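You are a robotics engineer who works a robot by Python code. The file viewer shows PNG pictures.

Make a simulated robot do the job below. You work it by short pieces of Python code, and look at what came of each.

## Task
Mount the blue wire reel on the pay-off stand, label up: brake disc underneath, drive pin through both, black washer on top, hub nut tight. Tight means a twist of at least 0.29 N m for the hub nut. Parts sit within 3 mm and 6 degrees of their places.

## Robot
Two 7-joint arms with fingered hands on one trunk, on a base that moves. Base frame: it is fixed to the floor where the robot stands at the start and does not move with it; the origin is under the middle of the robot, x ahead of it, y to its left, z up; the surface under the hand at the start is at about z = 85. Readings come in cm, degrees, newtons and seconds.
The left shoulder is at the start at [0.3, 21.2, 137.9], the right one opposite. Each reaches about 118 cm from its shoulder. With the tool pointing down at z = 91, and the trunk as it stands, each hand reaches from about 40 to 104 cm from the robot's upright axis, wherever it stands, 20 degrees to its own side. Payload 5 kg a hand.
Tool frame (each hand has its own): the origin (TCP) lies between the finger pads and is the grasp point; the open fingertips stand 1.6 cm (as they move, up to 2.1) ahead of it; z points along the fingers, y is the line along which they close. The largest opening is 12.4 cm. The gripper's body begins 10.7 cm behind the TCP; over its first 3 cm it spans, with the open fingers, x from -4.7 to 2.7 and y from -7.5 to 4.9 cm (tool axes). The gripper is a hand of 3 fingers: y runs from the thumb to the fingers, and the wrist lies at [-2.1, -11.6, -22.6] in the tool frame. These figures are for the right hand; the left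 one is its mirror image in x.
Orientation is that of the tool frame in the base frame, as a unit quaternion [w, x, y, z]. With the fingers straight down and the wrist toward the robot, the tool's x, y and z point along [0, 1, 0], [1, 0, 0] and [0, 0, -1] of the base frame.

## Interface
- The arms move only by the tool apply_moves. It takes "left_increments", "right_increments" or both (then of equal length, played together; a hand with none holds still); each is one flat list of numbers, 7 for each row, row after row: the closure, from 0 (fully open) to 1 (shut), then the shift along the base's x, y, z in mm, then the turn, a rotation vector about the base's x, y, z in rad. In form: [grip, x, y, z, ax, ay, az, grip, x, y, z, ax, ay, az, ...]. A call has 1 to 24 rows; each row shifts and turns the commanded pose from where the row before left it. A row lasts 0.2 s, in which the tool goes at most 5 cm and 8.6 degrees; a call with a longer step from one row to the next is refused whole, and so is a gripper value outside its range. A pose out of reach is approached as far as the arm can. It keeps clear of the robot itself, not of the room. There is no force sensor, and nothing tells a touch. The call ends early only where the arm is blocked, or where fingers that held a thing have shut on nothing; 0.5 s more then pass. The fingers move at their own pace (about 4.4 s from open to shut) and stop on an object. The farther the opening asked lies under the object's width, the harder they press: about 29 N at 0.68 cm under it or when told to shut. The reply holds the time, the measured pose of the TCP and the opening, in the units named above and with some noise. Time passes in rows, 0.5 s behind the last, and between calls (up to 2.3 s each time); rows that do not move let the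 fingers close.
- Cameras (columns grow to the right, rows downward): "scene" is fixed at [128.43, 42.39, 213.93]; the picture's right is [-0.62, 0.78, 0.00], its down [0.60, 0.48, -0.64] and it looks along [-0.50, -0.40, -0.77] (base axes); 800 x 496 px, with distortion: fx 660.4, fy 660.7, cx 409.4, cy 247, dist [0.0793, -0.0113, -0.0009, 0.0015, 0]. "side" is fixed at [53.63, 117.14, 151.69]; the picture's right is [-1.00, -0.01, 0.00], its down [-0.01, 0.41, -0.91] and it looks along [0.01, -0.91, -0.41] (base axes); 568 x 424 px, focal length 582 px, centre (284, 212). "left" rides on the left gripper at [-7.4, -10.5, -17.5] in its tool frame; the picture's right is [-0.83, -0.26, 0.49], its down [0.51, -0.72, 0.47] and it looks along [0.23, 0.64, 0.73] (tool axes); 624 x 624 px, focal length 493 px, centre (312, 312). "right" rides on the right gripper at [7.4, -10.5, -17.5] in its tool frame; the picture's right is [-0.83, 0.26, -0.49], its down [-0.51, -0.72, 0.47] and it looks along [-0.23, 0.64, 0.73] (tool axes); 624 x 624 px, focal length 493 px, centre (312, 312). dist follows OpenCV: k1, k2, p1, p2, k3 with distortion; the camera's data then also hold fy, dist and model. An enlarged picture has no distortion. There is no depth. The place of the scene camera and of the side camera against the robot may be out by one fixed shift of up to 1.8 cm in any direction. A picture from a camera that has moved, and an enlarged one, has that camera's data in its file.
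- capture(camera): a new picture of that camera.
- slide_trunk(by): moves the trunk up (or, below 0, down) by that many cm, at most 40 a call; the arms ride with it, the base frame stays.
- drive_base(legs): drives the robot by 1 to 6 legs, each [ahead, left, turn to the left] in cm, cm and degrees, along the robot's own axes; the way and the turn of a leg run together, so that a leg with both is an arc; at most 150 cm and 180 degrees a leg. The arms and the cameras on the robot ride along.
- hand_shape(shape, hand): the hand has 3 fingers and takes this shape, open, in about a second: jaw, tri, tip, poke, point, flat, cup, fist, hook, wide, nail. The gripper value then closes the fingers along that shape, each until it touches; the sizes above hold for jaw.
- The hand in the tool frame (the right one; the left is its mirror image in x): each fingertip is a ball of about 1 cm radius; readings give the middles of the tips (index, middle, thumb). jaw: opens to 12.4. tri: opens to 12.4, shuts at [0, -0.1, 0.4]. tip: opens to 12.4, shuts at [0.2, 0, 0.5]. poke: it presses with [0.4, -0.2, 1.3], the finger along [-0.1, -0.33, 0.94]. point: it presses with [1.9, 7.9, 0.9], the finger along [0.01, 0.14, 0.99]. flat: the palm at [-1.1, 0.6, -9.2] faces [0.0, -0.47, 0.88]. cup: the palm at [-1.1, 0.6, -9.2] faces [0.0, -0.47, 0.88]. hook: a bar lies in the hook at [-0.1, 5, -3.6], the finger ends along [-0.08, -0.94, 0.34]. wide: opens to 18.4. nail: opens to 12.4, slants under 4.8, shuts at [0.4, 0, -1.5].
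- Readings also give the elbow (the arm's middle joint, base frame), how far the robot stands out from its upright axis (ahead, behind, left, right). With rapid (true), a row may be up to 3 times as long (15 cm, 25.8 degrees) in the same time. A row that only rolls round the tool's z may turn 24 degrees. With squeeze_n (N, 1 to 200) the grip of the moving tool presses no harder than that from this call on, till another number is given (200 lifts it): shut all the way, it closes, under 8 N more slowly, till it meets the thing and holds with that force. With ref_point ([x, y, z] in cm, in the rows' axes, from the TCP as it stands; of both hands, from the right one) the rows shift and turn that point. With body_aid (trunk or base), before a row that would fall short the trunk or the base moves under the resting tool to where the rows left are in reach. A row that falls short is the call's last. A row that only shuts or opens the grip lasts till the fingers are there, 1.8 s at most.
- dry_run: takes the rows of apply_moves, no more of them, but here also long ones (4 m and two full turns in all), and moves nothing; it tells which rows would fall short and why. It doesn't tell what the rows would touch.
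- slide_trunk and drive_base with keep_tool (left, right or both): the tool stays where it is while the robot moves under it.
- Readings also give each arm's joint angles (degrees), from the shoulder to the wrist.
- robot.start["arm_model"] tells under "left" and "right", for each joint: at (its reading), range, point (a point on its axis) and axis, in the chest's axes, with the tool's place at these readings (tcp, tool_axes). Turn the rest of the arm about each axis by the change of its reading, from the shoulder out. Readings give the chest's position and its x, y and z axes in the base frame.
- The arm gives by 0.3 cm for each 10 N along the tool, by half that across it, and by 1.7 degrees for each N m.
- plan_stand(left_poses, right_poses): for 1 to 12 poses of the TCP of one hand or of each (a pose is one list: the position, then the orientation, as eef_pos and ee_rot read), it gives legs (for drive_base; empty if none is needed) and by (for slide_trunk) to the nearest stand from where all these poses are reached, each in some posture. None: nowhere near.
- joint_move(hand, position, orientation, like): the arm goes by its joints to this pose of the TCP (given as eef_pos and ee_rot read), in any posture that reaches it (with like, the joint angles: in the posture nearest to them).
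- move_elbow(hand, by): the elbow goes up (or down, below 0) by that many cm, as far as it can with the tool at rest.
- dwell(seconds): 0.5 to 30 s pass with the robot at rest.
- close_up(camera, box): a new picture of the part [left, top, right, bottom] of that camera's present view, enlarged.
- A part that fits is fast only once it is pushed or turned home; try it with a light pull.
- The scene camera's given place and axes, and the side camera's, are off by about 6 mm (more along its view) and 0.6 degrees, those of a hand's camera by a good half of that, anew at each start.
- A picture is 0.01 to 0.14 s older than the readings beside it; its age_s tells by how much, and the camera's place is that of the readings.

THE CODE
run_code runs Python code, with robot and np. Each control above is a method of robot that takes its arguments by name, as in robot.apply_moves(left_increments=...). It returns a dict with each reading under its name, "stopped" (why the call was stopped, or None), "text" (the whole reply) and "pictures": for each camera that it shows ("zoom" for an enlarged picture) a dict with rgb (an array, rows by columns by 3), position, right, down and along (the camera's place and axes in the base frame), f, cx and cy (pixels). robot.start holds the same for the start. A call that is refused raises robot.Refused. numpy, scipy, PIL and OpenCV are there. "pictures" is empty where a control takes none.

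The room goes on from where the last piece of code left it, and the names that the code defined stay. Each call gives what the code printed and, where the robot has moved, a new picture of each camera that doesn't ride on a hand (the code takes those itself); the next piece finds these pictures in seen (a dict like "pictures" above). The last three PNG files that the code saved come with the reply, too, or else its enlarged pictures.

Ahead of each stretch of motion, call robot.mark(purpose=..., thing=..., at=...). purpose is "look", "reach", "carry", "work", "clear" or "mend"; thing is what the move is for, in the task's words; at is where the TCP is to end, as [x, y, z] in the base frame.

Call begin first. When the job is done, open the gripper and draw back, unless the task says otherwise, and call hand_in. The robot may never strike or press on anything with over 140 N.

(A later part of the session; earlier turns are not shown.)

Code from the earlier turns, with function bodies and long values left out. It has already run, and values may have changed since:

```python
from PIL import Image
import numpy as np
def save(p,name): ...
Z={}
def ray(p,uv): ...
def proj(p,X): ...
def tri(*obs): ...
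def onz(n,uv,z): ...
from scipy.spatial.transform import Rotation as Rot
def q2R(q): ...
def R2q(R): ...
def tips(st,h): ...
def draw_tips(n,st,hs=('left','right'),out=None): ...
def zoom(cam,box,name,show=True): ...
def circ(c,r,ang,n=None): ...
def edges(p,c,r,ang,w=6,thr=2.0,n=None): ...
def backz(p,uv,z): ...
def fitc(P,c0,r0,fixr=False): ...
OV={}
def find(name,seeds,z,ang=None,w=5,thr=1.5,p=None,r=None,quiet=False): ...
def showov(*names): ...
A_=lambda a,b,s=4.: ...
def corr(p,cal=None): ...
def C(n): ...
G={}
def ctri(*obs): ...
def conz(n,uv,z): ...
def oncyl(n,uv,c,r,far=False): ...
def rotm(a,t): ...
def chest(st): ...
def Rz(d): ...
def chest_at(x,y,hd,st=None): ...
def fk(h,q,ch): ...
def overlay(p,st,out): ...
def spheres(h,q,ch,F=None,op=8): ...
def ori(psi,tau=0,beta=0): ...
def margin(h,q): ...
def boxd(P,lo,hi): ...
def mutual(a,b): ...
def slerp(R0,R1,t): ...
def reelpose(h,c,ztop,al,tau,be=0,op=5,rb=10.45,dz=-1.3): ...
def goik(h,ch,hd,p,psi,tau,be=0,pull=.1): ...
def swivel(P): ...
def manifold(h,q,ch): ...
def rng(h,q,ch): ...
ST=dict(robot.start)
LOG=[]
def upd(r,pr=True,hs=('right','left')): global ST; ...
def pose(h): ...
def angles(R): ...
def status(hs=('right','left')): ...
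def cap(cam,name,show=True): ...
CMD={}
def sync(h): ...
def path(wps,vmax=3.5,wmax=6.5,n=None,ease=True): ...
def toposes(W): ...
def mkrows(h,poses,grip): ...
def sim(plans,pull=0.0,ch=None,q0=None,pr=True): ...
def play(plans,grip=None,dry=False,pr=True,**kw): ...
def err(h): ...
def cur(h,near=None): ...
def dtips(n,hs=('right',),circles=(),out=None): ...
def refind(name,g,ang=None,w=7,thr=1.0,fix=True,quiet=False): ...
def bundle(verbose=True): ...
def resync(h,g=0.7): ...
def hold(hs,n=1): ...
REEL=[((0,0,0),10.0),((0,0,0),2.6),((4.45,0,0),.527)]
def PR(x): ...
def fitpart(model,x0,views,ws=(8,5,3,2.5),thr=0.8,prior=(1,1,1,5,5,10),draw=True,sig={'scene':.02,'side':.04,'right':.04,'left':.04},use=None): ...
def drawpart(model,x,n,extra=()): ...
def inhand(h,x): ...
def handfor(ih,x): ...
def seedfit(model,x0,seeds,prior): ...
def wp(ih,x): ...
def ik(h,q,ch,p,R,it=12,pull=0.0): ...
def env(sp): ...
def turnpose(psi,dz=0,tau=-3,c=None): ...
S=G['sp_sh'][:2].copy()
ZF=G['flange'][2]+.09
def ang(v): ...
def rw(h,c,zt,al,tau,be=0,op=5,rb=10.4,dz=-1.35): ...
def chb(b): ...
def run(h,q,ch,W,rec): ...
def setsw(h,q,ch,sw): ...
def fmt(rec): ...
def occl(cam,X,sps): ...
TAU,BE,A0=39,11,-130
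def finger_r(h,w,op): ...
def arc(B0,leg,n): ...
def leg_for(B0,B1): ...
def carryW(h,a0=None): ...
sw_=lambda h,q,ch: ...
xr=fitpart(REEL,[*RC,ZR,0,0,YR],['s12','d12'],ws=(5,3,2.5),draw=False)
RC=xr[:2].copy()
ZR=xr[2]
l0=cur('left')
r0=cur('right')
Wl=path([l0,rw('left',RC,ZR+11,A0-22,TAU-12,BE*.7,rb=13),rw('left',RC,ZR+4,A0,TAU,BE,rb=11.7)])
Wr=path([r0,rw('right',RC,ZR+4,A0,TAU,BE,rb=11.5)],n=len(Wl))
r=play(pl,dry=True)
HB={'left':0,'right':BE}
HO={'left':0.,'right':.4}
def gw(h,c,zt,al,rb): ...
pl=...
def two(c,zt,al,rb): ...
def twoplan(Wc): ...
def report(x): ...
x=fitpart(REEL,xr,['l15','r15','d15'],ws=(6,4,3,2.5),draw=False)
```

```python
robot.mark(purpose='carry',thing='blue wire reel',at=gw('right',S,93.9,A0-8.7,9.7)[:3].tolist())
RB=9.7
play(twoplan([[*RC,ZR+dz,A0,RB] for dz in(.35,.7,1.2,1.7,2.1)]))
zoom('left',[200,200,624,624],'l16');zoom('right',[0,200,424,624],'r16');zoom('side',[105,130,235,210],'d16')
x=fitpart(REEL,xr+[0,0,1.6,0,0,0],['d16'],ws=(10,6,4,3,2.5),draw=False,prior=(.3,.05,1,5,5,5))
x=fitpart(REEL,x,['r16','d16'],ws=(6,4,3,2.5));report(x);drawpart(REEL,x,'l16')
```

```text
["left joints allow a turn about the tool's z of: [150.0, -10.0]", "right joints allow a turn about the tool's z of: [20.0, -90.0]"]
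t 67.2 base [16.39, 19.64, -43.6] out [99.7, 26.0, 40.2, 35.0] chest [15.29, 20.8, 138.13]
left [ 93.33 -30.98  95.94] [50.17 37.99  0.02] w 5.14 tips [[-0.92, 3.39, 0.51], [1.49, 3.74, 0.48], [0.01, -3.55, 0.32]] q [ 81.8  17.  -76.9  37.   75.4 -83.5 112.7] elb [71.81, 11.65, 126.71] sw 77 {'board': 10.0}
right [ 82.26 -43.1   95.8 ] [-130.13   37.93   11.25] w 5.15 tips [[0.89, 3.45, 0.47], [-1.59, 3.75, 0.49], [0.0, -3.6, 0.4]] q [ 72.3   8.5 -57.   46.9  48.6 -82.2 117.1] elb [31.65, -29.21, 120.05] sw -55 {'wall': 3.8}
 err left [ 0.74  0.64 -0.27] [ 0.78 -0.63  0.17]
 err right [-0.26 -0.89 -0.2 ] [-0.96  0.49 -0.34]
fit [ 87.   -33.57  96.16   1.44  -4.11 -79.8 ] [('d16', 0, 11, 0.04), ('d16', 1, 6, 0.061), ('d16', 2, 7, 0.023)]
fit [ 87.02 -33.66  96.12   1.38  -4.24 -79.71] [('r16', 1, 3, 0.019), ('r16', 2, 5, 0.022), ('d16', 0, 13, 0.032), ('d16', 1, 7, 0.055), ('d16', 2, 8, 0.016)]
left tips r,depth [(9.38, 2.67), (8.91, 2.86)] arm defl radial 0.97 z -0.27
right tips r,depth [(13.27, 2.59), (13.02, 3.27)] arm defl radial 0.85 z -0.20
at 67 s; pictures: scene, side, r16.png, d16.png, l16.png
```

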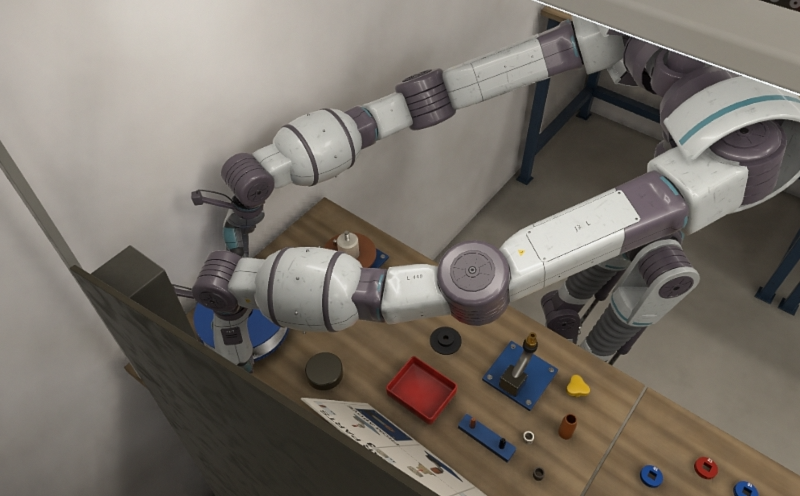

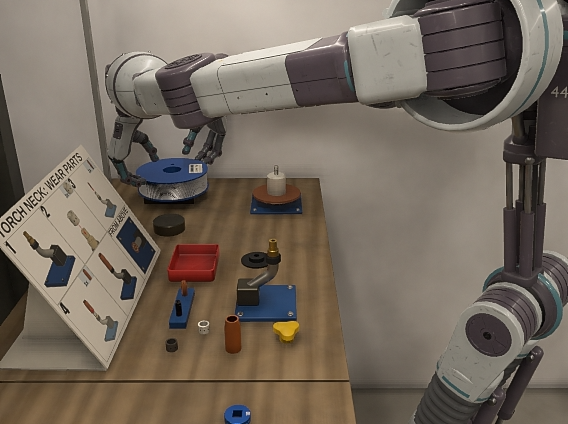

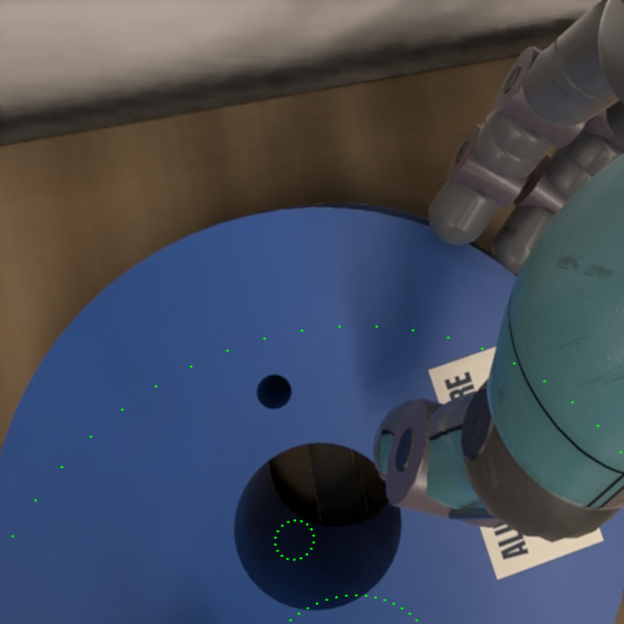

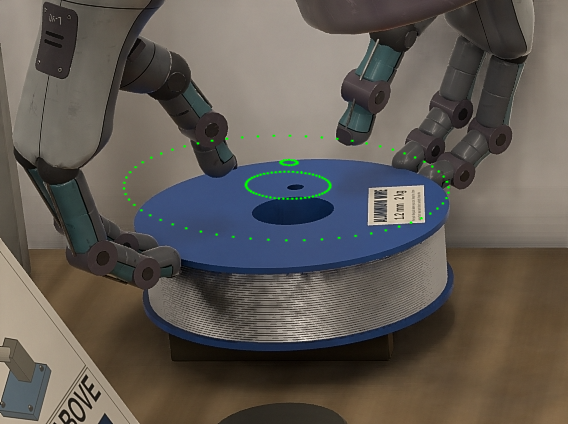

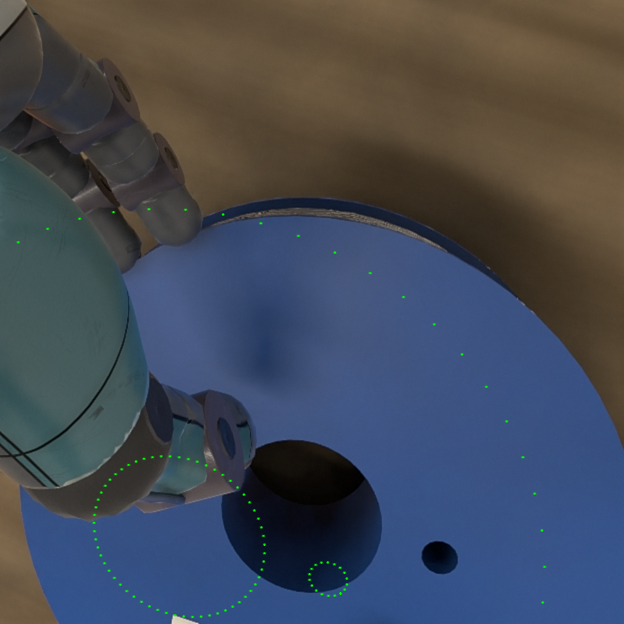

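```python
x=fitpart(REEL,xr,['r16','d16'],ws=(6,4,3,2.5),draw=False);report(x)
for h in('left','right'):
    s0,s1,s2=LOG[-3:];ch=chest(s0);q0=np.array(s0[h+'_joint angles']);p0,R0,P,A=fk(h,q0,ch)
    for s,(dz,rb) in((s0,(0,10.6)),(s1,(.12,9.7)),(s2,(2.1,9.7))):
        d=gw(h,RC,ZR+dz,A0,rb)[:3]-gw(h,RC,ZR,A0,10.6)[:3]
        qc,_=ik(h,q0,ch,p0+d,R0,it=30);q=np.array(s[h+'_joint angles']);F=fk(h,q,chest(s))
        print(h,'dq',(q-qc).round(2),'reading-fk',(np.array(s[h+'_eef_pos'])-F[0]).round(2),'fk-cmd',(fk(h,q,ch)[0]-p0-d).round(2),'chest rot',np.degrees(Rot.from_matrix(chest(s)[1]@ch[1].T).as_rotvec()).round(2))
    a=np.radians(A0+(180 if h=='left' else 0));t=tips(s0,h)[:2].mean(0)
    print('  torque per 10N radial',(np.cross(A,t-P)@[np.cos(a),np.sin(a),0]/10).round(2),'down',(np.cross(A,t-P)@[0,0,-1]/10).round(2))
zoom('side',[108,160,168,205],'d17');zoom('left',[200,220,380,400],'l17');zoom('right',[130,480,280,624],'r17')
im=Z['r17']['rgb'].astype(float);Image.fromarray((255*(im/255)**.5).astype('uint8')).save('r17.png')
```

```text
fit [ 87.62 -37.06  93.14   0.04  -0.05 -79.99] [('r16', 0, 11, 0.024), ('r16', 1, 24, 0.031), ('r16', 2, 24, 0.006), ('d16', 0, 78, 0.003), ('d16', 1, 90, 0.003), ('d16', 2, 17, 0.033)]
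left tips r,depth [(10.78, -0.31), (11.03, -0.12)] arm defl radial 0.97 z -0.27
right tips r,depth [(10.57, -0.39), (10.8, 0.29)] arm defl radial 0.85 z -0.20
left dq [0. 0. 0. 0. 0. 0. 0.] reading-fk [ 0.02 -0.02 -0.05] fk-cmd [0. 0. 0.] chest rot [0. 0. 0.]
left dq [ 0.18  0.04 -0.14 -0.36 -0.52 -0.53 -0.1 ] reading-fk [ 0.02 -0.09  0.11] fk-cmd [0.46 0.5  0.06] chest rot [ 0.    0.01 -0.02]
left dq [ 0.33  0.19 -1.6  -0.32  0.59 -0.04  0.07] reading-fk [-0.03 -0.02 -0.03] fk-cmd [ 0.44  0.71 -0.4 ] chest rot [-0.1  -0.1  -0.02]
  torque per 10N radial [-0.28  9.9  -1.92 -4.9  -2.52 -0.99  0.18] down [-8.98  0.07 -2.78 -1.34 -0.18 -0.27  0.01]
right dq [ 0.  0. -0.  0. -0.  0.  0.] reading-fk [-0.08 -0.17  0.06] fk-cmd [0. 0. 0.] chest rot [0. 0. 0.]
right dq [ 0.03  0.4  -0.16  0.5  -0.73 -0.25  0.55] reading-fk [ 0.03 -0.17  0.05] fk-cmd [-0.33 -0.59  0.13] chest rot [ 0.    0.01 -0.02]
right dq [-0.15  0.14 -0.05 -0.25 -1.06  0.11  0.14] reading-fk [ 0.01 -0.04  0.05] fk-cmd [-0.37 -0.74 -0.42] chest rot [-0.1  -0.1  -0.02]
  torque per 10N radial [ 0.28 10.27 -0.24 -4.51 -2.4  -1.2   0.18] down [-9.06  0.77 -2.96 -3.14  0.08 -0.73 -0.02]
at 67 s; pictures: d17.png, l17.png, r17.png
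```

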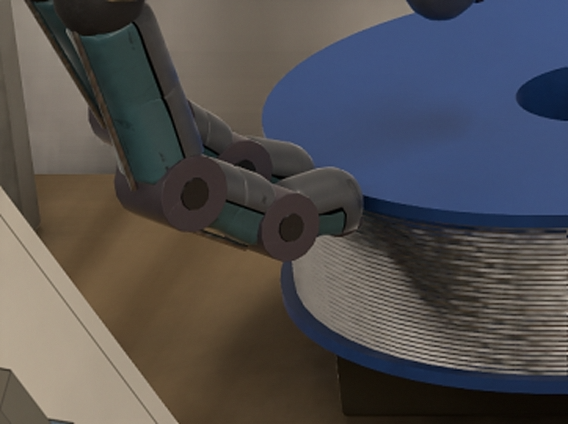

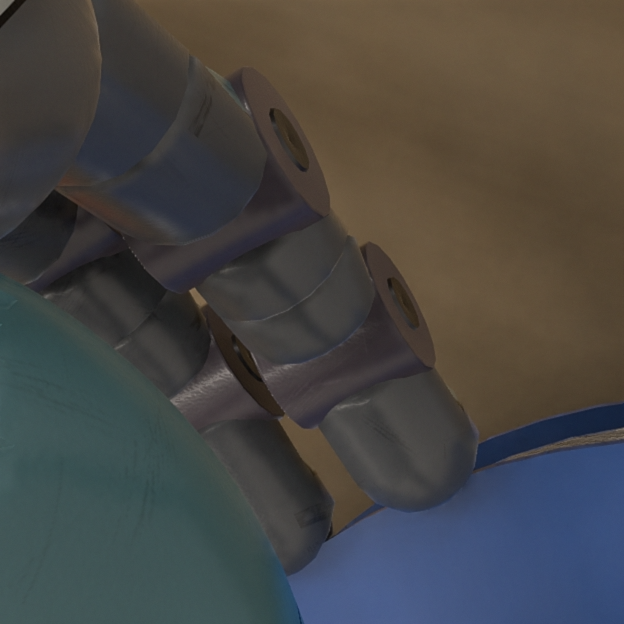

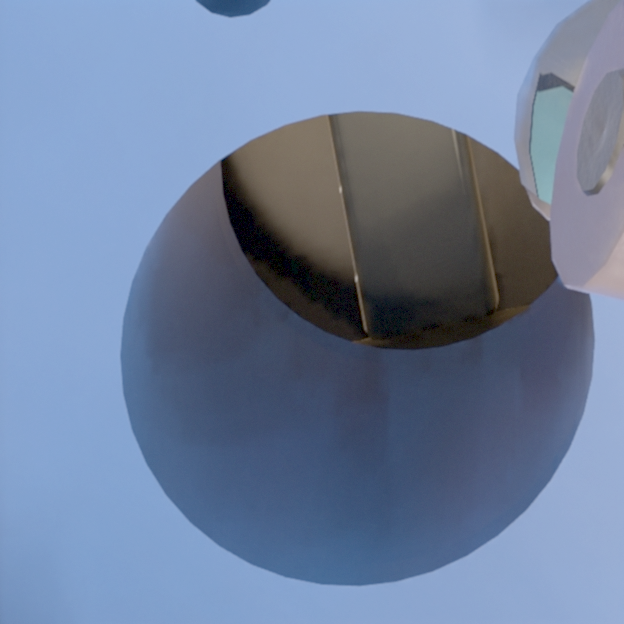

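```python
robot.mark(purpose='mend',thing='blue wire reel',at=gw('right',RC,ZR-1,A0,10.5)[:3].tolist())
seq=[(10.4,2.0),(11.1,1.7),(11.3,.8),(11.3,-.3),(11.1,-1.0),(10.6,-1.05),(10.1,-1.05),(9.6,-1.05),(9.15,-1.05),(8.8,-1.05)]
pl=twoplan([[*RC,ZR+dz,A0,rb] for rb,dz in seq]);sim(pl)
play(pl)
zoom('left',[200,200,624,624],'l18');zoom('right',[0,200,424,624],'r18');zoom('side',[105,135,235,215],'d18')
x=fitpart(REEL,xr,['r18','d18'],ws=(6,4,3,2.5),draw=False);report(x)
dtips('d18',('left','right'));dtips('l18',('left',));dtips('r18')
```

```text
sim {'ltable': 11.3, 'lboard': 8.3, 'lback': 12.7, 'l-err': -0.0, 'rwall': 3.3, 'rtable': 10.8, 'rstand': 12.3, 'r-err': -0.0, 'mut': 8.2} {'left': ([80.0, 15.0, -77.0, 34.0, 76.0, -81.0, 112.0], 77), 'right': ([71.0, 7.0, -57.0, 45.0, 49.0, -80.0, 117.0], -54)}
["left joints allow a turn about the tool's z of: [90.0, 0.0]", "right joints allow a turn about the tool's z of: [20.0, -90.0]"]
t 69.7 base [16.38, 19.64, -43.6] out [99.7, 26.0, 37.0, 33.6] chest [14.52, 21.4, 138.32]
left [ 93.02 -31.18  95.32] [50.17 36.17  0.29] w 5.36 tips [[-0.9, 3.96, 0.48], [1.47, 2.48, -0.37], [0.01, -3.55, 0.32]] q [ 81.6  13.4 -76.5  30.8  73.5 -83.4 110.3] elb [69.88, 8.97, 126.59] sw 77 {'board': 11.4}
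right [ 81.89 -42.35  92.83] [-130.14   37.42   11.55] w 5.54 tips [[0.91, 3.76, 0.5], [-1.68, 4.0, 0.45], [-0.04, -3.61, 0.29]] q [ 70.6   6.8 -56.9  43.7  46.8 -79.5 116.4] elb [31.95, -28.0, 118.86] sw -54 {'wall': 4.8, 'table': 11.1}
 err left [1.01 1.13 2.26] [ 2.36 -1.59  0.17]
 err right [-1.21 -0.83 -0.02] [-1.54  0.58 -0.45]
fit [ 87.67 -36.92  93.17   0.02   0.03 -81.11] [('r18', 0, 23, 0.013), ('r18', 1, 52, 0.027), ('r18', 2, 24, 0.012), ('d18', 0, 76, 0.015), ('d18', 1, 89, 0.016), ('d18', 2, 22, 0.017)]
left tips r,depth [(10.83, 0.58), (10.11, -0.99)] arm defl radial 1.51 z 2.26
right tips r,depth [(10.58, 2.79), (10.97, 3.41)] arm defl radial 1.41 z -0.02
at 70 s; pictures: scene, side, d18.png, l18.png, r18.png
```

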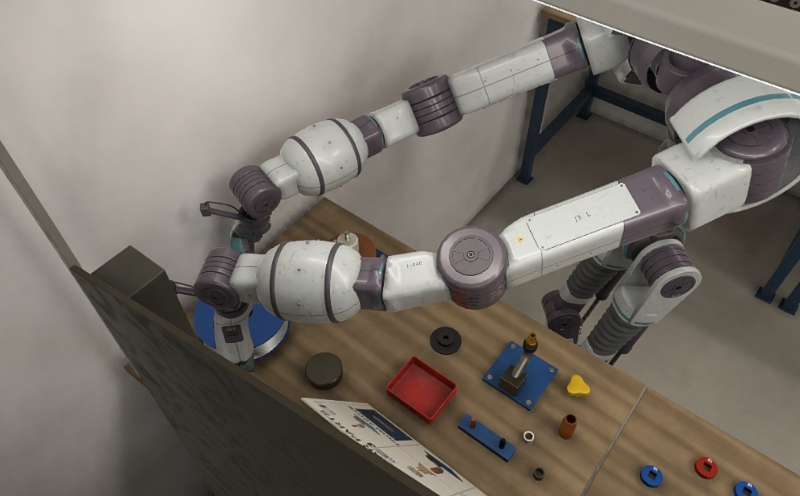

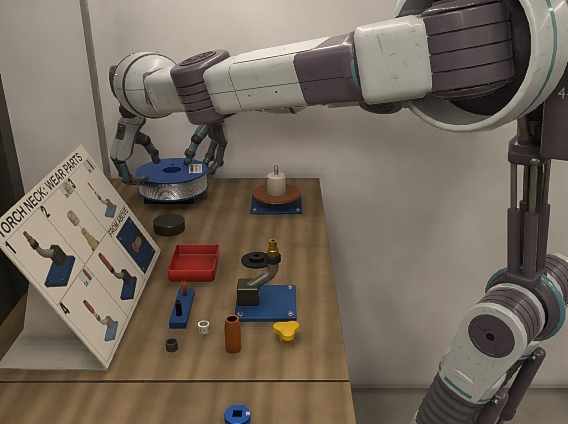

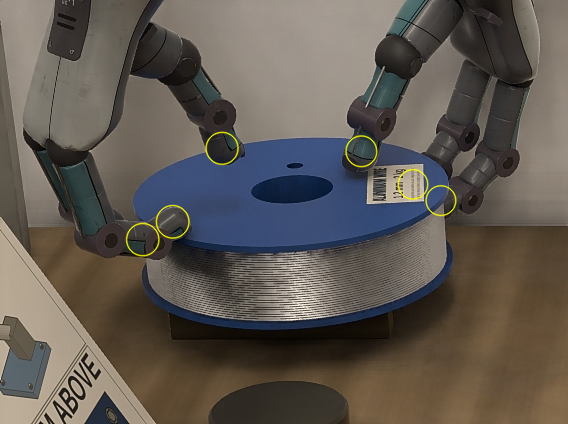

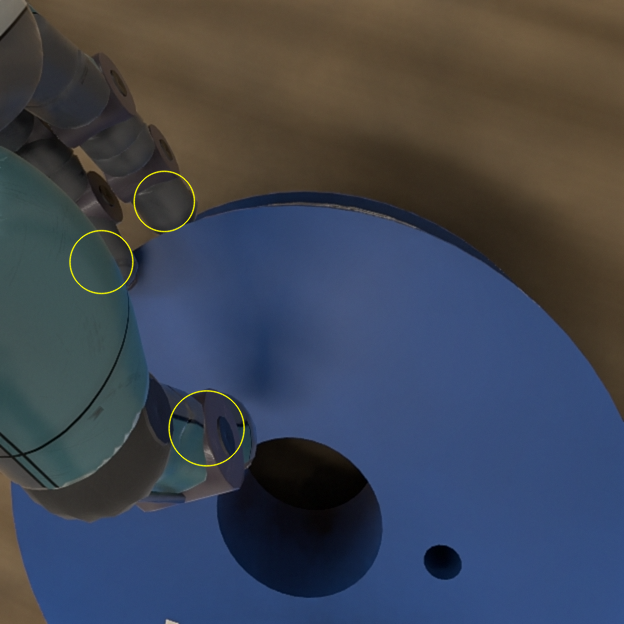

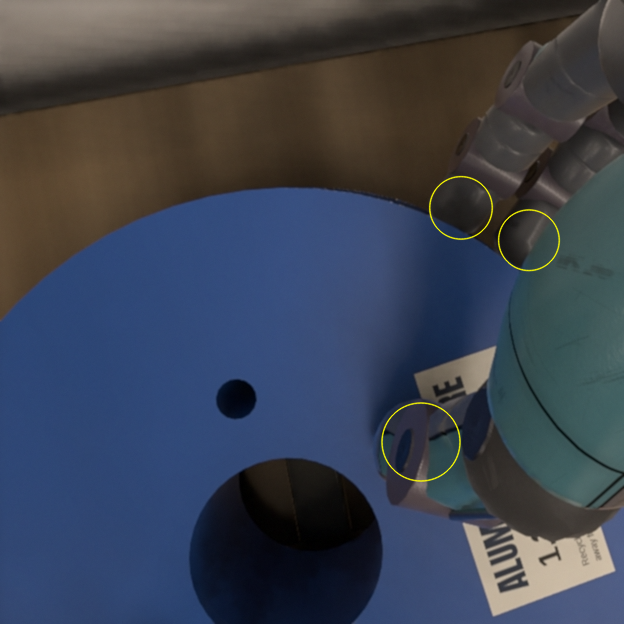

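```python
sr=[(9.6,-1.05),(10.3,-1.05),(10.8,-1.0),(11.0,-.9)]+[(11.0,-.8)]*8
sl=[(9.1,-.6),(9.6,.2),(10.3,1.2),(11,2.0),(11.7,2.3),(12.3,2.1),(12.5,1.3),(12.5,.3),(12.3,-.6),(11.8,-.9),(11.3,-.9),(11.0,-.9)]
pl={h:toposes([gw(h,RC,ZR+dz,A0,rb) for rb,dz in s]) for h,s in(('left',sl),('right',sr))};sim(pl)
play(pl)
zoom('left',[200,200,624,624],'l18');zoom('right',[0,200,424,624],'r18');zoom('side',[105,135,235,215],'d18')
x=fitpart(REEL,xr,['r18','d18'],ws=(6,4,3,2.5),draw=False);report(x)
dtips('d18',('left','right'));dtips('l18',('left',));dtips('r18')
```

```text
sim {'ltable': 11.4, 'lboard': 8.5, 'lback': 12.4, 'l-err': -0.0, 'rwall': 3.6, 'rtable': 10.8, 'rstand': 12.6, 'r-err': -0.0, 'mut': 9.3} {'left': ([80.0, 14.0, -75.0, 29.0, 75.0, -81.0, 108.0], 76), 'right': ([71.0, 7.0, -56.0, 42.0, 48.0, -79.0, 114.0], -53)}
["left joints allow a turn about the tool's z of: [140.0, -10.0]", "right joints allow a turn about the tool's z of: [20.0, -90.0]"]
t 73.4 base [16.39, 19.64, -43.6] out [99.4, 26.0, 39.4, 35.1] chest [15.16, 20.95, 138.11]
left [ 93.43 -30.75  93.04] [50.06 39.02 -0.01] w 5.01 tips [[-0.86, 3.41, 0.47], [1.48, 3.48, 0.48], [0.01, -3.55, 0.32]] q [ 80.   16.1 -76.2  34.   75.6 -80.9 110.3] elb [70.76, 11.02, 125.18] sw 77 {'table': 11.2, 'board': 8.4}
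right [ 81.64 -43.24  92.94] [-130.08   39.04   11.43] w 4.94 tips [[0.81, 3.38, 0.48], [-1.47, 3.43, 0.49], [0.0, -3.55, 0.35]] q [ 70.9   8.7 -57.3  45.4  49.3 -79.1 115.7] elb [31.22, -29.06, 118.82] sw -55 {'wall': 3.5, 'table': 10.9}
 err left [ 0.   -0.13 -0.17] [-0.03  0.01  0.06]
 err right [-0.05 -0.03 -0.16] [-0.25 -0.35 -0.08]
fit [ 87.64 -36.92  93.17   0.05  -0.01 -81.43] [('r18', 0, 16, 0.021), ('r18', 1, 8, 0.024), ('r18', 2, 4, 0.022), ('d18', 0, 75, 0.003), ('d18', 1, 90, 0.001), ('d18', 2, 24, 0.004)]
left tips r,depth [(10.88, 2.65), (10.89, 2.7)] arm defl radial -0.10 z -0.17
right tips r,depth [(11.05, 2.53), (11.15, 3.02)] arm defl radial 0.06 z -0.16
at 73 s; pictures: scene, side, d18.png, l18.png, r18.png
```

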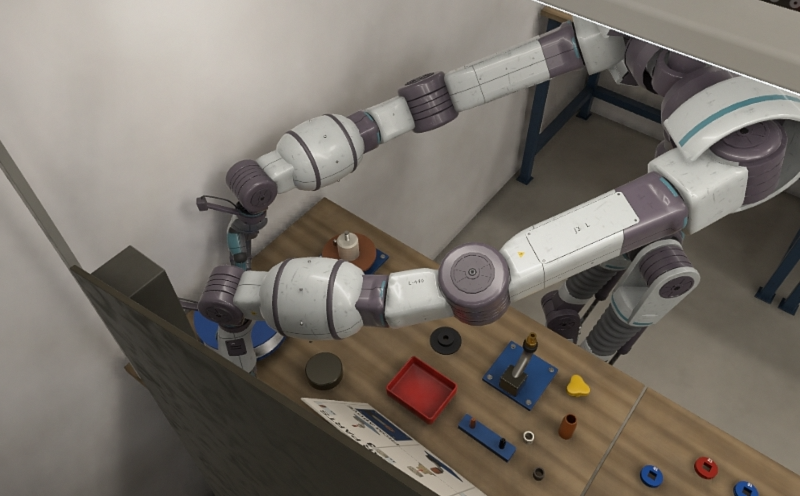

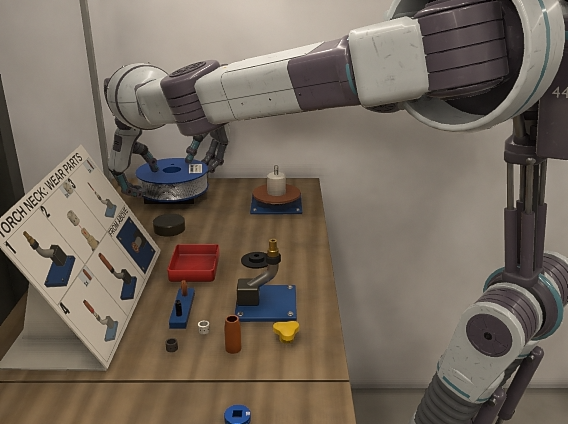

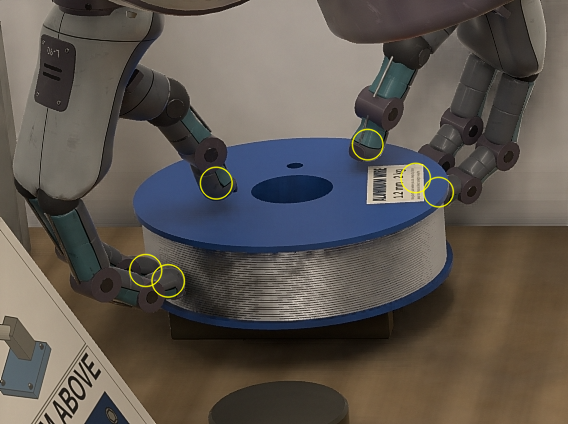

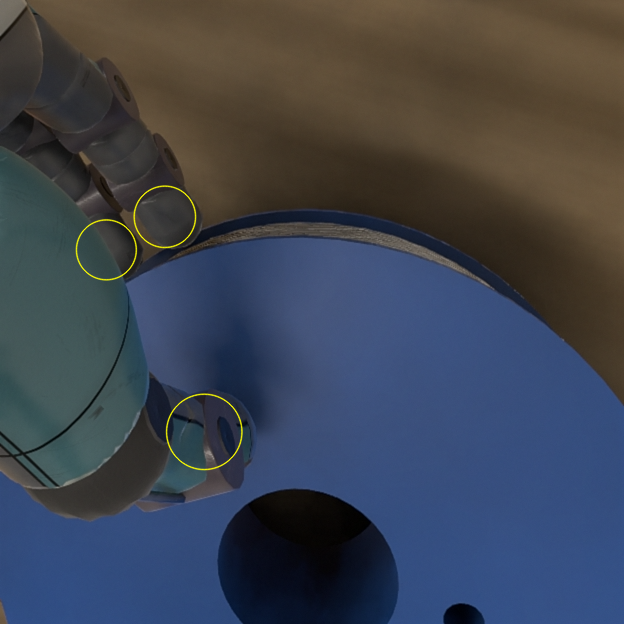

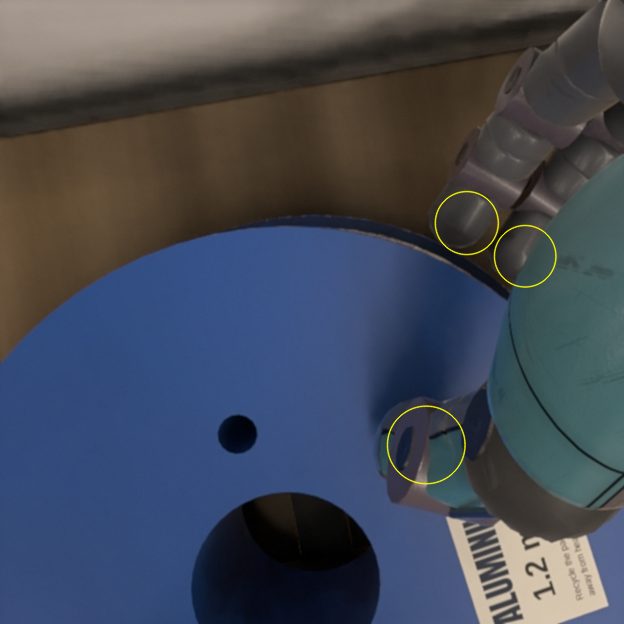

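```python
RB=8.6
play(twoplan([[*RC,ZR-.9,A0,rb] for rb in(10.6,10.1,9.6,9.1,8.75,RB)]));report(x)
zoom('side',[105,135,235,215],'d19a')
robot.mark(purpose='carry',thing='blue wire reel',at=gw('right',S,93.0,A0-8.7,10.5)[:3].tolist())
play(twoplan([[*RC,ZR-.9+dz,A0,RB] for dz in(.3,.65,1.0,1.3)]))
zoom('right',[0,200,424,624],'r19');zoom('side',[105,135,235,215],'d19');report(x)
```

```text
["left joints allow a turn about the tool's z of: [90.0, -10.0]", "right joints allow a turn about the tool's z of: [20.0, -90.0]"]
t 75.2 base [16.38, 19.65, -43.6] out [99.5, 26.0, 38.2, 33.7] chest [14.96, 20.96, 138.23]
left [ 93.  -31.1  93.2] [50.15 36.99  0.11] w 5.36 tips [[-0.91, 3.69, 0.47], [1.62, 3.91, 0.51], [0.01, -3.55, 0.32]] q [ 80.4  14.7 -76.8  33.   73.9 -81.8 111.4] elb [70.1, 10.06, 125.22] sw 77 {'table': 11.8, 'board': 9.9}
right [ 82.29 -42.69  92.93] [-130.24   36.88   11.44] w 5.39 tips [[0.77, 3.67, 0.53], [-1.57, 4.04, 0.58], [0.0, -3.55, 0.35]] q [ 71.4   7.1 -58.   44.2  47.4 -79.9 117. ] elb [31.74, -28.14, 119.22] sw -55 {'wall': 4.4, 'table': 11.4}
 err left [ 1.12  1.36 -0.01] [ 1.62 -1.21  0.15]
 err right [-0.94 -1.32 -0.07] [-1.87  1.   -0.65]
left tips r,depth [(10.64, 2.57), (10.79, 2.73)] arm defl radial 1.76 z -0.01
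right tips r,depth [(10.52, 2.67), (10.83, 3.39)] arm defl radial 1.62 z -0.07
["left joints allow a turn about the tool's z of: [90.0, -10.0]", "right joints allow a turn about the tool's z of: [20.0, -90.0]"]
t 76.5 base [16.38, 19.65, -43.6] out [99.7, 26.0, 39.0, 34.0] chest [15.37, 20.8, 138.16]
left [ 93.05 -31.36  94.13] [50.25 37.    0.15] w 5.4 tips [[-0.91, 3.69, 0.47], [1.55, 3.93, 0.61], [0.01, -3.55, 0.32]] q [ 80.8  15.5 -76.4  35.1  73.7 -82.8 112.6] elb [70.66, 10.26, 125.74] sw 77 {'board': 9.9}
right [ 82.33 -42.89  93.62] [-130.43   36.75   11.03] w 5.39 tips [[0.79, 3.7, 0.52], [-1.57, 4.04, 0.58], [0.0, -3.55, 0.35]] q [ 71.8   7.4 -57.6  44.9  47.5 -81.  117.3] elb [31.9, -28.43, 119.48] sw -55 {'wall': 4.2}
 err left [ 1.17  1.1  -0.38] [ 1.63 -1.17  0.25]
 err right [-0.9  -1.52 -0.68] [-1.7   1.4  -0.86]
left tips r,depth [(10.5, 1.64), (10.54, 1.89)] arm defl radial 1.59 z -0.38
right tips r,depth [(10.7, 1.99), (10.94, 2.68)] arm defl radial 1.74 z -0.68
at 77 s; pictures: scene, side, d19a.png, r19.png, d19.png
```

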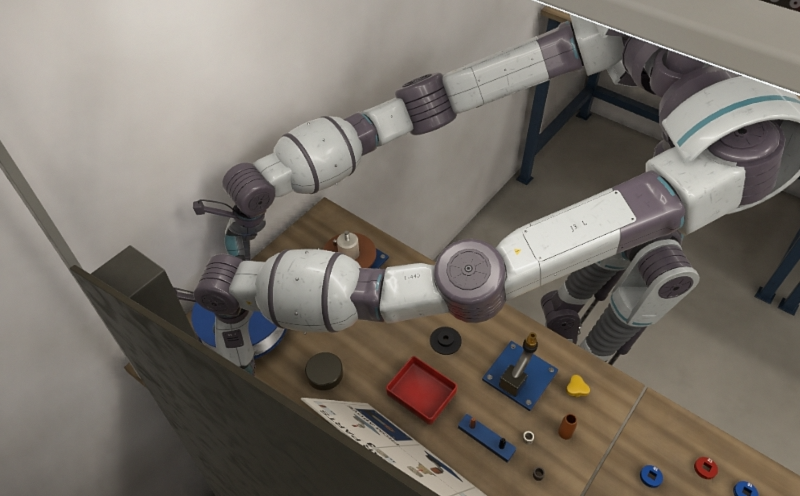

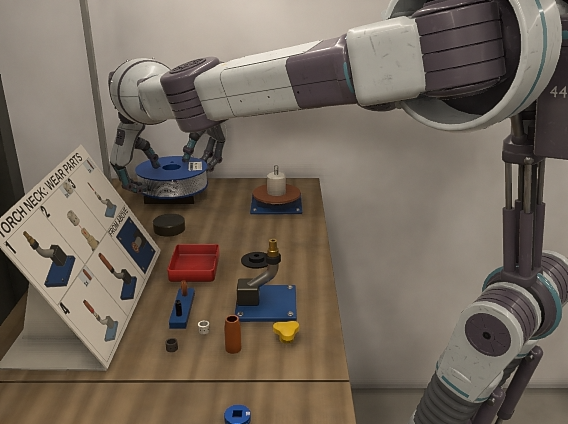

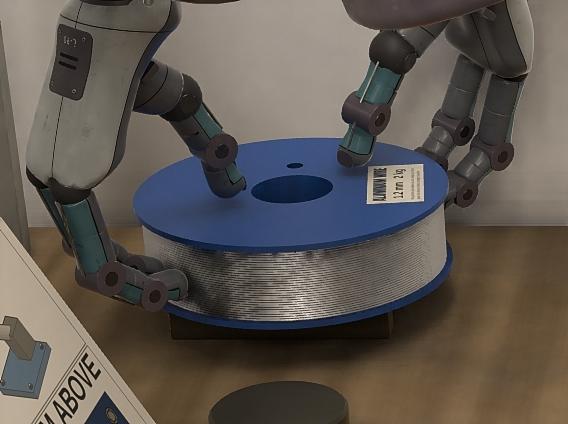

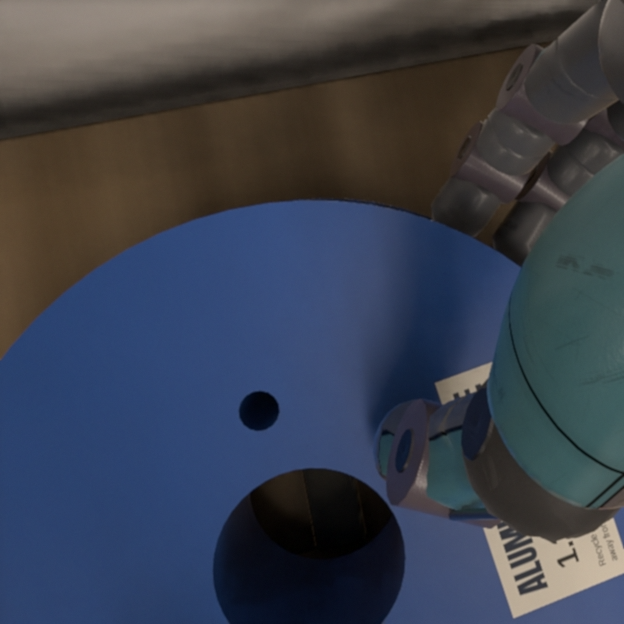

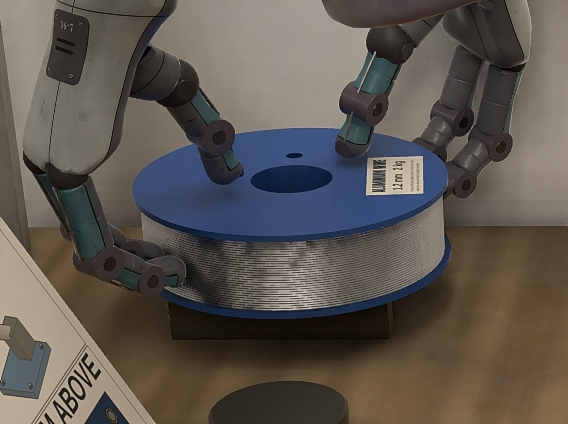

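```python
x1=fitpart(REEL,[87.7,-37.1,93.7,0,0,-81],['d19'],ws=(6,4,3,2.5),draw=False,prior=(1,.0005,1,3,3,3))
x1=fitpart(REEL,x1,['r19','d19'],ws=(8,6,4,3,2.5),draw=False)
RB=8.45
play(twoplan([[*RC,ZR-.9+dz,A0,rb] for dz,rb in((1.7,8.53),(2.3,RB),(3.0,RB),(3.5,RB))]))
zoom('right',[0,200,424,624],'r20');zoom('side',[105,130,235,210],'d20');zoom('left',[200,200,624,624],'l20')
x2=fitpart(REEL,x1+[0,0,2.2,0,0,0],['r20','d20'],ws=(8,6,4,3,2.5));report(x2);drawpart(REEL,x2,'l20')
```

```text
fit [ 87.66 -37.1   93.8    0.06  -1.1  -81.46] [('d19', 0, 77, 0.001), ('d19', 1, 90, 0.0), ('d19', 2, 24, 0.001)]
fit [ 87.68 -37.19  93.77   0.03  -1.12 -81.29] [('r19', 0, 22, 0.027), ('r19', 1, 62, 0.006), ('r19', 2, 24, 0.01), ('d19', 0, 77, 0.0), ('d19', 1, 90, 0.0), ('d19', 2, 24, 0.0)]
["left joints allow a turn about the tool's z of: [150.0, -10.0]", "right joints allow a turn about the tool's z of: [20.0, -90.0]"]
t 78.9 base [16.38, 19.65, -43.6] out [99.8, 26.0, 39.8, 34.5] chest [15.42, 20.75, 138.16]
left [ 93.34 -30.95  95.94] [50.12 36.68  0.34] w 5.05 tips [[-0.75, 3.27, 0.5], [1.73, 3.6, 0.51], [0.01, -3.55, 0.32]] q [ 81.7  16.5 -75.9  36.8  73.4 -84.5 113.2] elb [71.35, 11.01, 126.57] sw 76 {'board': 10.3}
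right [ 82.04 -42.9   95.29] [-130.34   36.44   10.63] w 5.04 tips [[0.95, 3.44, 0.51], [-1.59, 3.58, 0.46], [0.0, -3.55, 0.35]] q [ 72.3   8.  -57.2  46.8  47.4 -83.3 117.9] elb [31.71, -29.09, 120.03] sw -55 {'wall': 4.2}
 err left [ 1.55  1.62 -0.77] [ 1.99 -1.23  0.11]
 err right [-1.28 -1.64 -1.21] [-1.68  1.9  -0.82]
fit [ 87.61 -36.95  95.82   1.2   -0.11 -81.18] [('r20', 0, 19, 0.022), ('r20', 1, 29, 0.039), ('r20', 2, 24, 0.011), ('d20', 0, 75, 0.012), ('d20', 1, 90, 0.012), ('d20', 2, 22, 0.017)]
left tips r,depth [(10.68, 2.24), (10.93, 2.43)] arm defl radial 2.24 z -0.77
right tips r,depth [(10.65, 2.76), (10.85, 3.27)] arm defl radial 2.08 z -1.21
at 79 s; pictures: scene, side, r20.png, d20.png, l20.png
```

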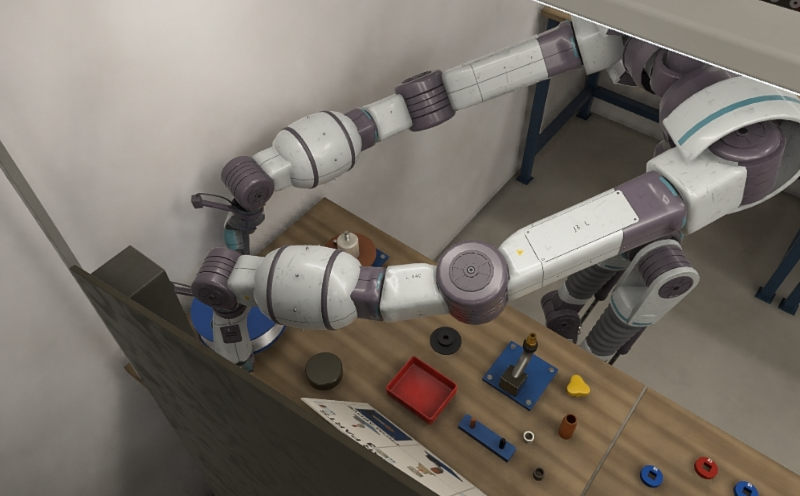

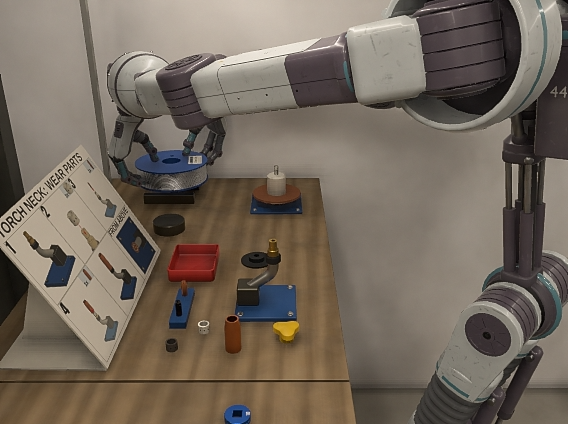

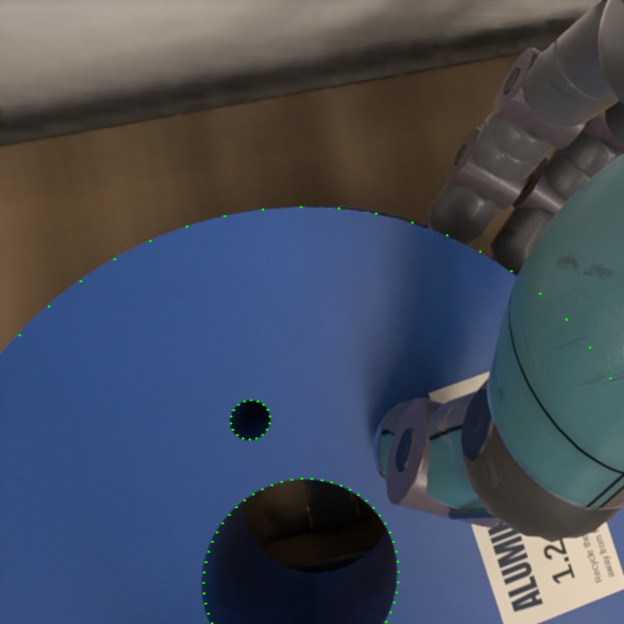

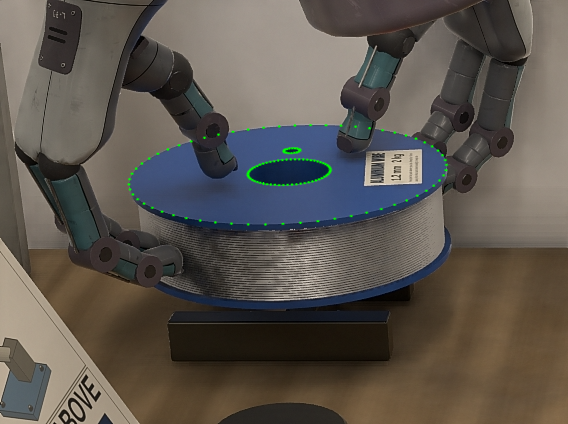

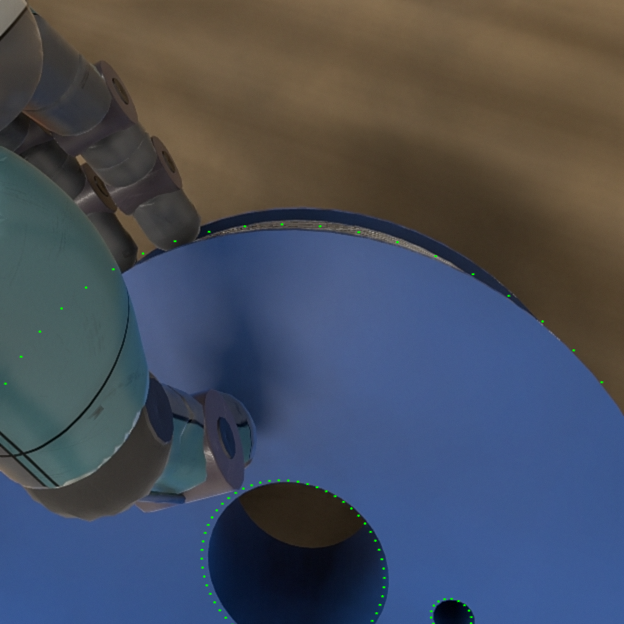

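```python
pc=conz('s_stand2',(249,186),ZF);PA=ang(pc[:2]-S);print('S',S,'pin',pc,PA,'ZF',ZF,G['stud'])
A1=A0+(PA-x2[5])
def twoplan(Wc):
    return {h:toposes([gw(h,c[:2],c[2]+(c[5] if len(c)>5 else 0)*(.5 if h=='right' else -.5),c[3],c[4]) for c in Wc]) for h in('left','right')}
cs=np.array([*RC,ZR+2.6,A0,RB,0])
Wc=path([cs,[RC[0]-3,RC[1]+1,100,A0-1,RB,.35],[S[0]+16,S[1]-1.5,103.3,A0-4,RB,.35],[S[0]+3,S[1]-.2,103.5,A1+.5,RB+.1,.3],[*S,103,A1,RB+.1,.3]],vmax=2.2)
pl=twoplan(Wc);print(len(Wc));sim(pl);r=play(pl,dry=True)
if 'every row' in r['text']:
    k=12
    play({h:pl[h][:k] for h in pl})
    q=sim({h:pl[h][k:] for h in pl})
    ok=env(spheres('right',q['right'],chest(ST)))['wall']>3.5 and all(np.linalg.norm(err(h)[0][:2])>1.4 for h in pl)
    print('ok',ok)
    if ok: play({h:pl[h][k:] for h in pl})
    zoom('right',[0,200,424,624],'r21');zoom('side',[222,120,332,220],'d21');zoom('scene',[280,170,410,290],'s21')
```

```text
S [ 58.062 -32.187] pin [ 58.087 -36.689  87.782] -89.6893741018016 ZF 87.78160537201194 [ 58.074 -32.176  96.179]
18
sim {'lboard': 11.3, 'lback': 14.5, 'l-err': -0.0, 'rwall': 5.7, 'rlim': 12.2, 'r-err': -0.0, 'mut': 7.5} {'left': ([78.0, 28.0, -76.0, 94.0, 75.0, -95.0, 149.0], 74), 'right': ([54.0, 42.0, -46.0, 111.0, 55.0, -102.0, 145.0], -59)}
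every row is in reach
left fingertips at the last pose, as now bent (base frame): [[65.2, -27.5, 101.4], [63.7, -25.5, 101.2], [60.7, -30.4, 105.9]]
right fingertips at the last pose, as now bent (base frame): [[52.2, -38.5, 101.6], [50.6, -36.8, 101.0], [55.2, -33.7, 105.8]]
["left joints allow a turn about the tool's z of: [110.0, -50.0]", "right joints allow a turn about the tool's z of: [40.0, -120.0]"]
t 82.2 base [16.37, 19.64, -43.6] out [83.3, 26.0, 50.5, 54.4] chest [15.11, 20.71, 138.17]
left [ 73.67 -27.73 103.35] [44.3  36.18  0.05] w 5.29 tips [[-0.91, 3.68, 0.49], [1.37, 3.78, 0.51], [0.01, -3.55, 0.32]] q [ 80.8  29.5 -76.8  83.4  75.2 -94.  139.6] elb [75.83, 21.06, 126.81] sw 77 {}
right [ 61.46 -38.15 103.67] [-136.32   36.21   10.83] w 5.17 tips [[0.87, 3.52, 0.53], [-1.73, 3.66, 0.48], [0.0, -3.55, 0.35]] q [  61.1   32.8  -51.4   97.2   52.  -102.4  140. ] elb [11.11, -37.24, 115.25] sw -57 {'wall': 9.0}
 err left [ 1.33  1.26 -0.93] [ 2.   -1.99  0.41]
 err right [-1.47 -1.36 -0.72] [-1.77  2.1  -0.74]
sim {'l-err': -0.0, 'rwall': 9.5, 'rlim': 12.4, 'r-err': -0.0, 'mut': 7.6} {'left': ([79.0, 28.0, -77.0, 94.0, 76.0, -94.0, 149.0], 76), 'right': ([54.0, 42.0, -47.0, 111.0, 56.0, -102.0, 145.0], -59)}
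ok True
["left joints allow a turn about the tool's z of: [120.0, -30.0]", "right joints allow a turn about the tool's z of: [30.0, -120.0]"]
t 83.9 base [16.39, 19.64, -43.5] out [76.6, 26.0, 49.3, 61.3] chest [15.25, 20.73, 138.16]
left [ 64.6  -27.31 103.  ] [41.7  36.5   0.24] w 5.27 tips [[-0.94, 3.45, 0.57], [1.36, 3.68, 0.41], [0.01, -3.55, 0.32]] q [ 79.4  28.4 -77.8  93.5  74.8 -95.  148.1] elb [75.13, 20.34, 125.46] sw 77 {}
right [ 51.82 -37.32 103.03] [-138.79   35.91   10.64] w 5.27 tips [[0.75, 3.56, 0.52], [-1.54, 3.88, 0.49], [0.0, -3.55, 0.35]] q [  54.4   42.8  -48.   110.6   54.7 -103.4  145. ] elb [2.17, -37.87, 114.75] sw -60 {'wall': 9.3}
 err left [ 1.69  1.08 -0.84] [ 1.84 -1.71  0.2 ]
 err right [-1.29 -1.46 -0.9 ] [-1.73  2.52 -0.86]
at 84 s; pictures: scene, side, r21.png, d21.png, s21.png
```

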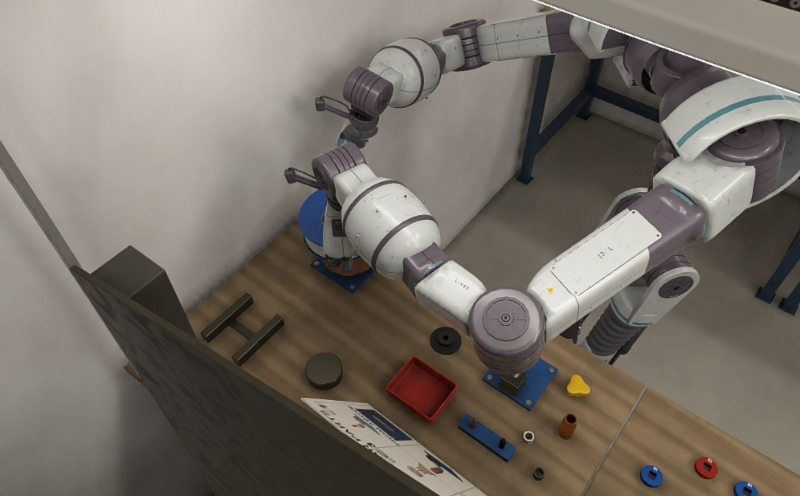

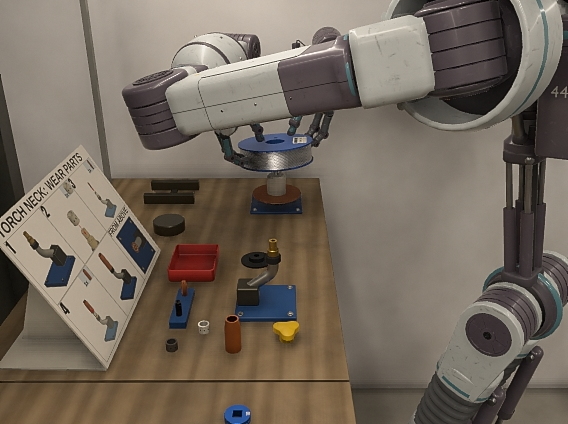

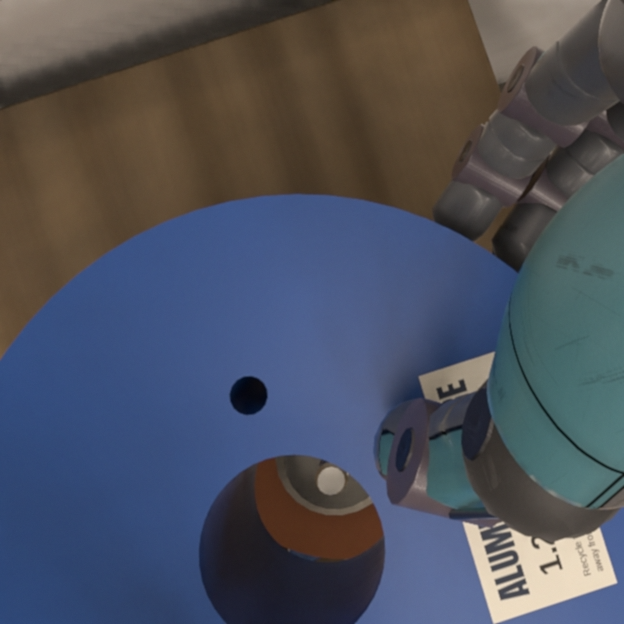

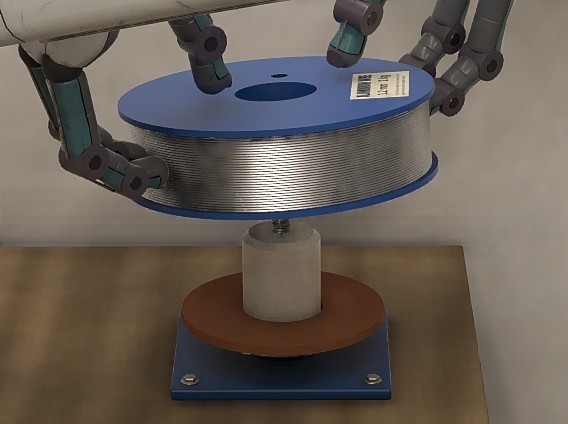

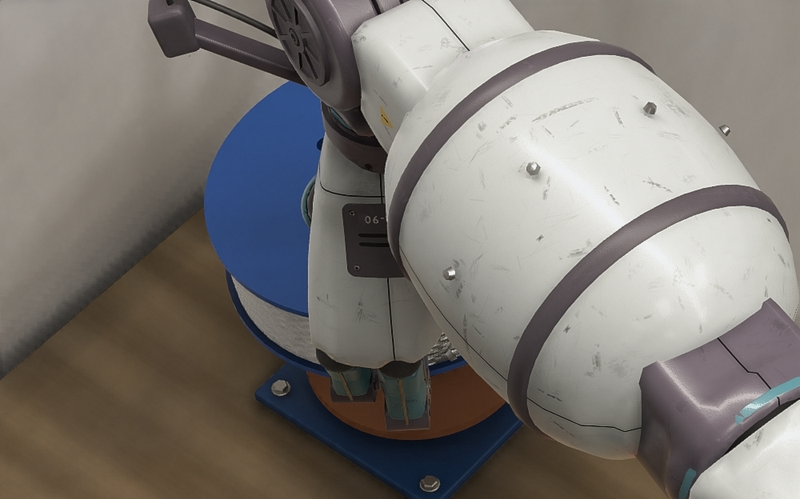

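```python
zoom('side',[232,120,322,188],'d21')
x=seedfit(REEL,[*S,103.1,0,0,-89.7],[('s21',0,[(204,207),(225,140),(290,82),(225,263),(300,310)]),('r21',1,[(200,553),(295,455),(384,550)]),('r21',2,[(230,395),(249,376),(268,395),(249,415)]),('r21',0,[(300,194),(100,256),(10,345),(420,215)])],(1,1,.3,3,3,5))
xa=fitpart(REEL,x,['s21','d21'],ws=(6,4,3,2.5),use={'s21':[0]})
xb=fitpart(REEL,x,['r21'],ws=(4,3,2.5))
OV.clear()
e=refind('r21',np.r_[S,96.18,.5],A_(0,360,15),w=8,fix=False);e=refind('r21',np.r_[S,93.2,2.515],A_(0,130,4),w=8)
for x in(xa,xb): print('bottom centre',(x[:3]+PR(x)@[0,0,-5.5]).round(2),'hole bottom',(x[:3]+PR(x)@[4.45,0,-5.5]).round(2))
report(xa)
```

```text
seed [ 58.36 -32.68 102.78   3.75   2.68 -91.77] [ 0.1   0.05 -0.01  0.06 -0.02 -0.06 -0.01 -0.01  0.01  0.    0.02  0.03
 -0.   -0.02 -0.09  0.04]
fit [ 58.36 -32.9  102.77   4.74   3.84 -91.27] [('s21', 0, 31, 0.014), ('d21', 0, 80, 0.0), ('d21', 1, 90, 0.0), ('d21', 2, 24, 0.001)]
fit [ 58.34 -32.67 102.84   4.72   3.71 -91.2 ] [('r21', 0, 25, 0.001), ('r21', 1, 65, 0.001), ('r21', 2, 24, 0.007)]
r21 c [ 58.08 -31.93] z 96.18 r 0.506 n 24 rms 0.005
r21 c [ 58.07 -31.93] z 93.2 r 2.515 n 28 rms 0.008
bottom centre [ 57.99 -32.45  97.3 ] hole bottom [ 57.88 -36.88  96.94]
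bottom centre [ 57.98 -32.22  97.37] hole bottom [ 57.88 -36.65  97.01]
left tips r,depth [(10.85, 2.28), (11.18, 2.28)] arm defl radial 1.98 z -0.84
right tips r,depth [(10.41, 2.06), (10.87, 2.65)] arm defl radial 1.93 z -0.90
at 84 s; pictures: s21.png, d21.png, r21.png
```

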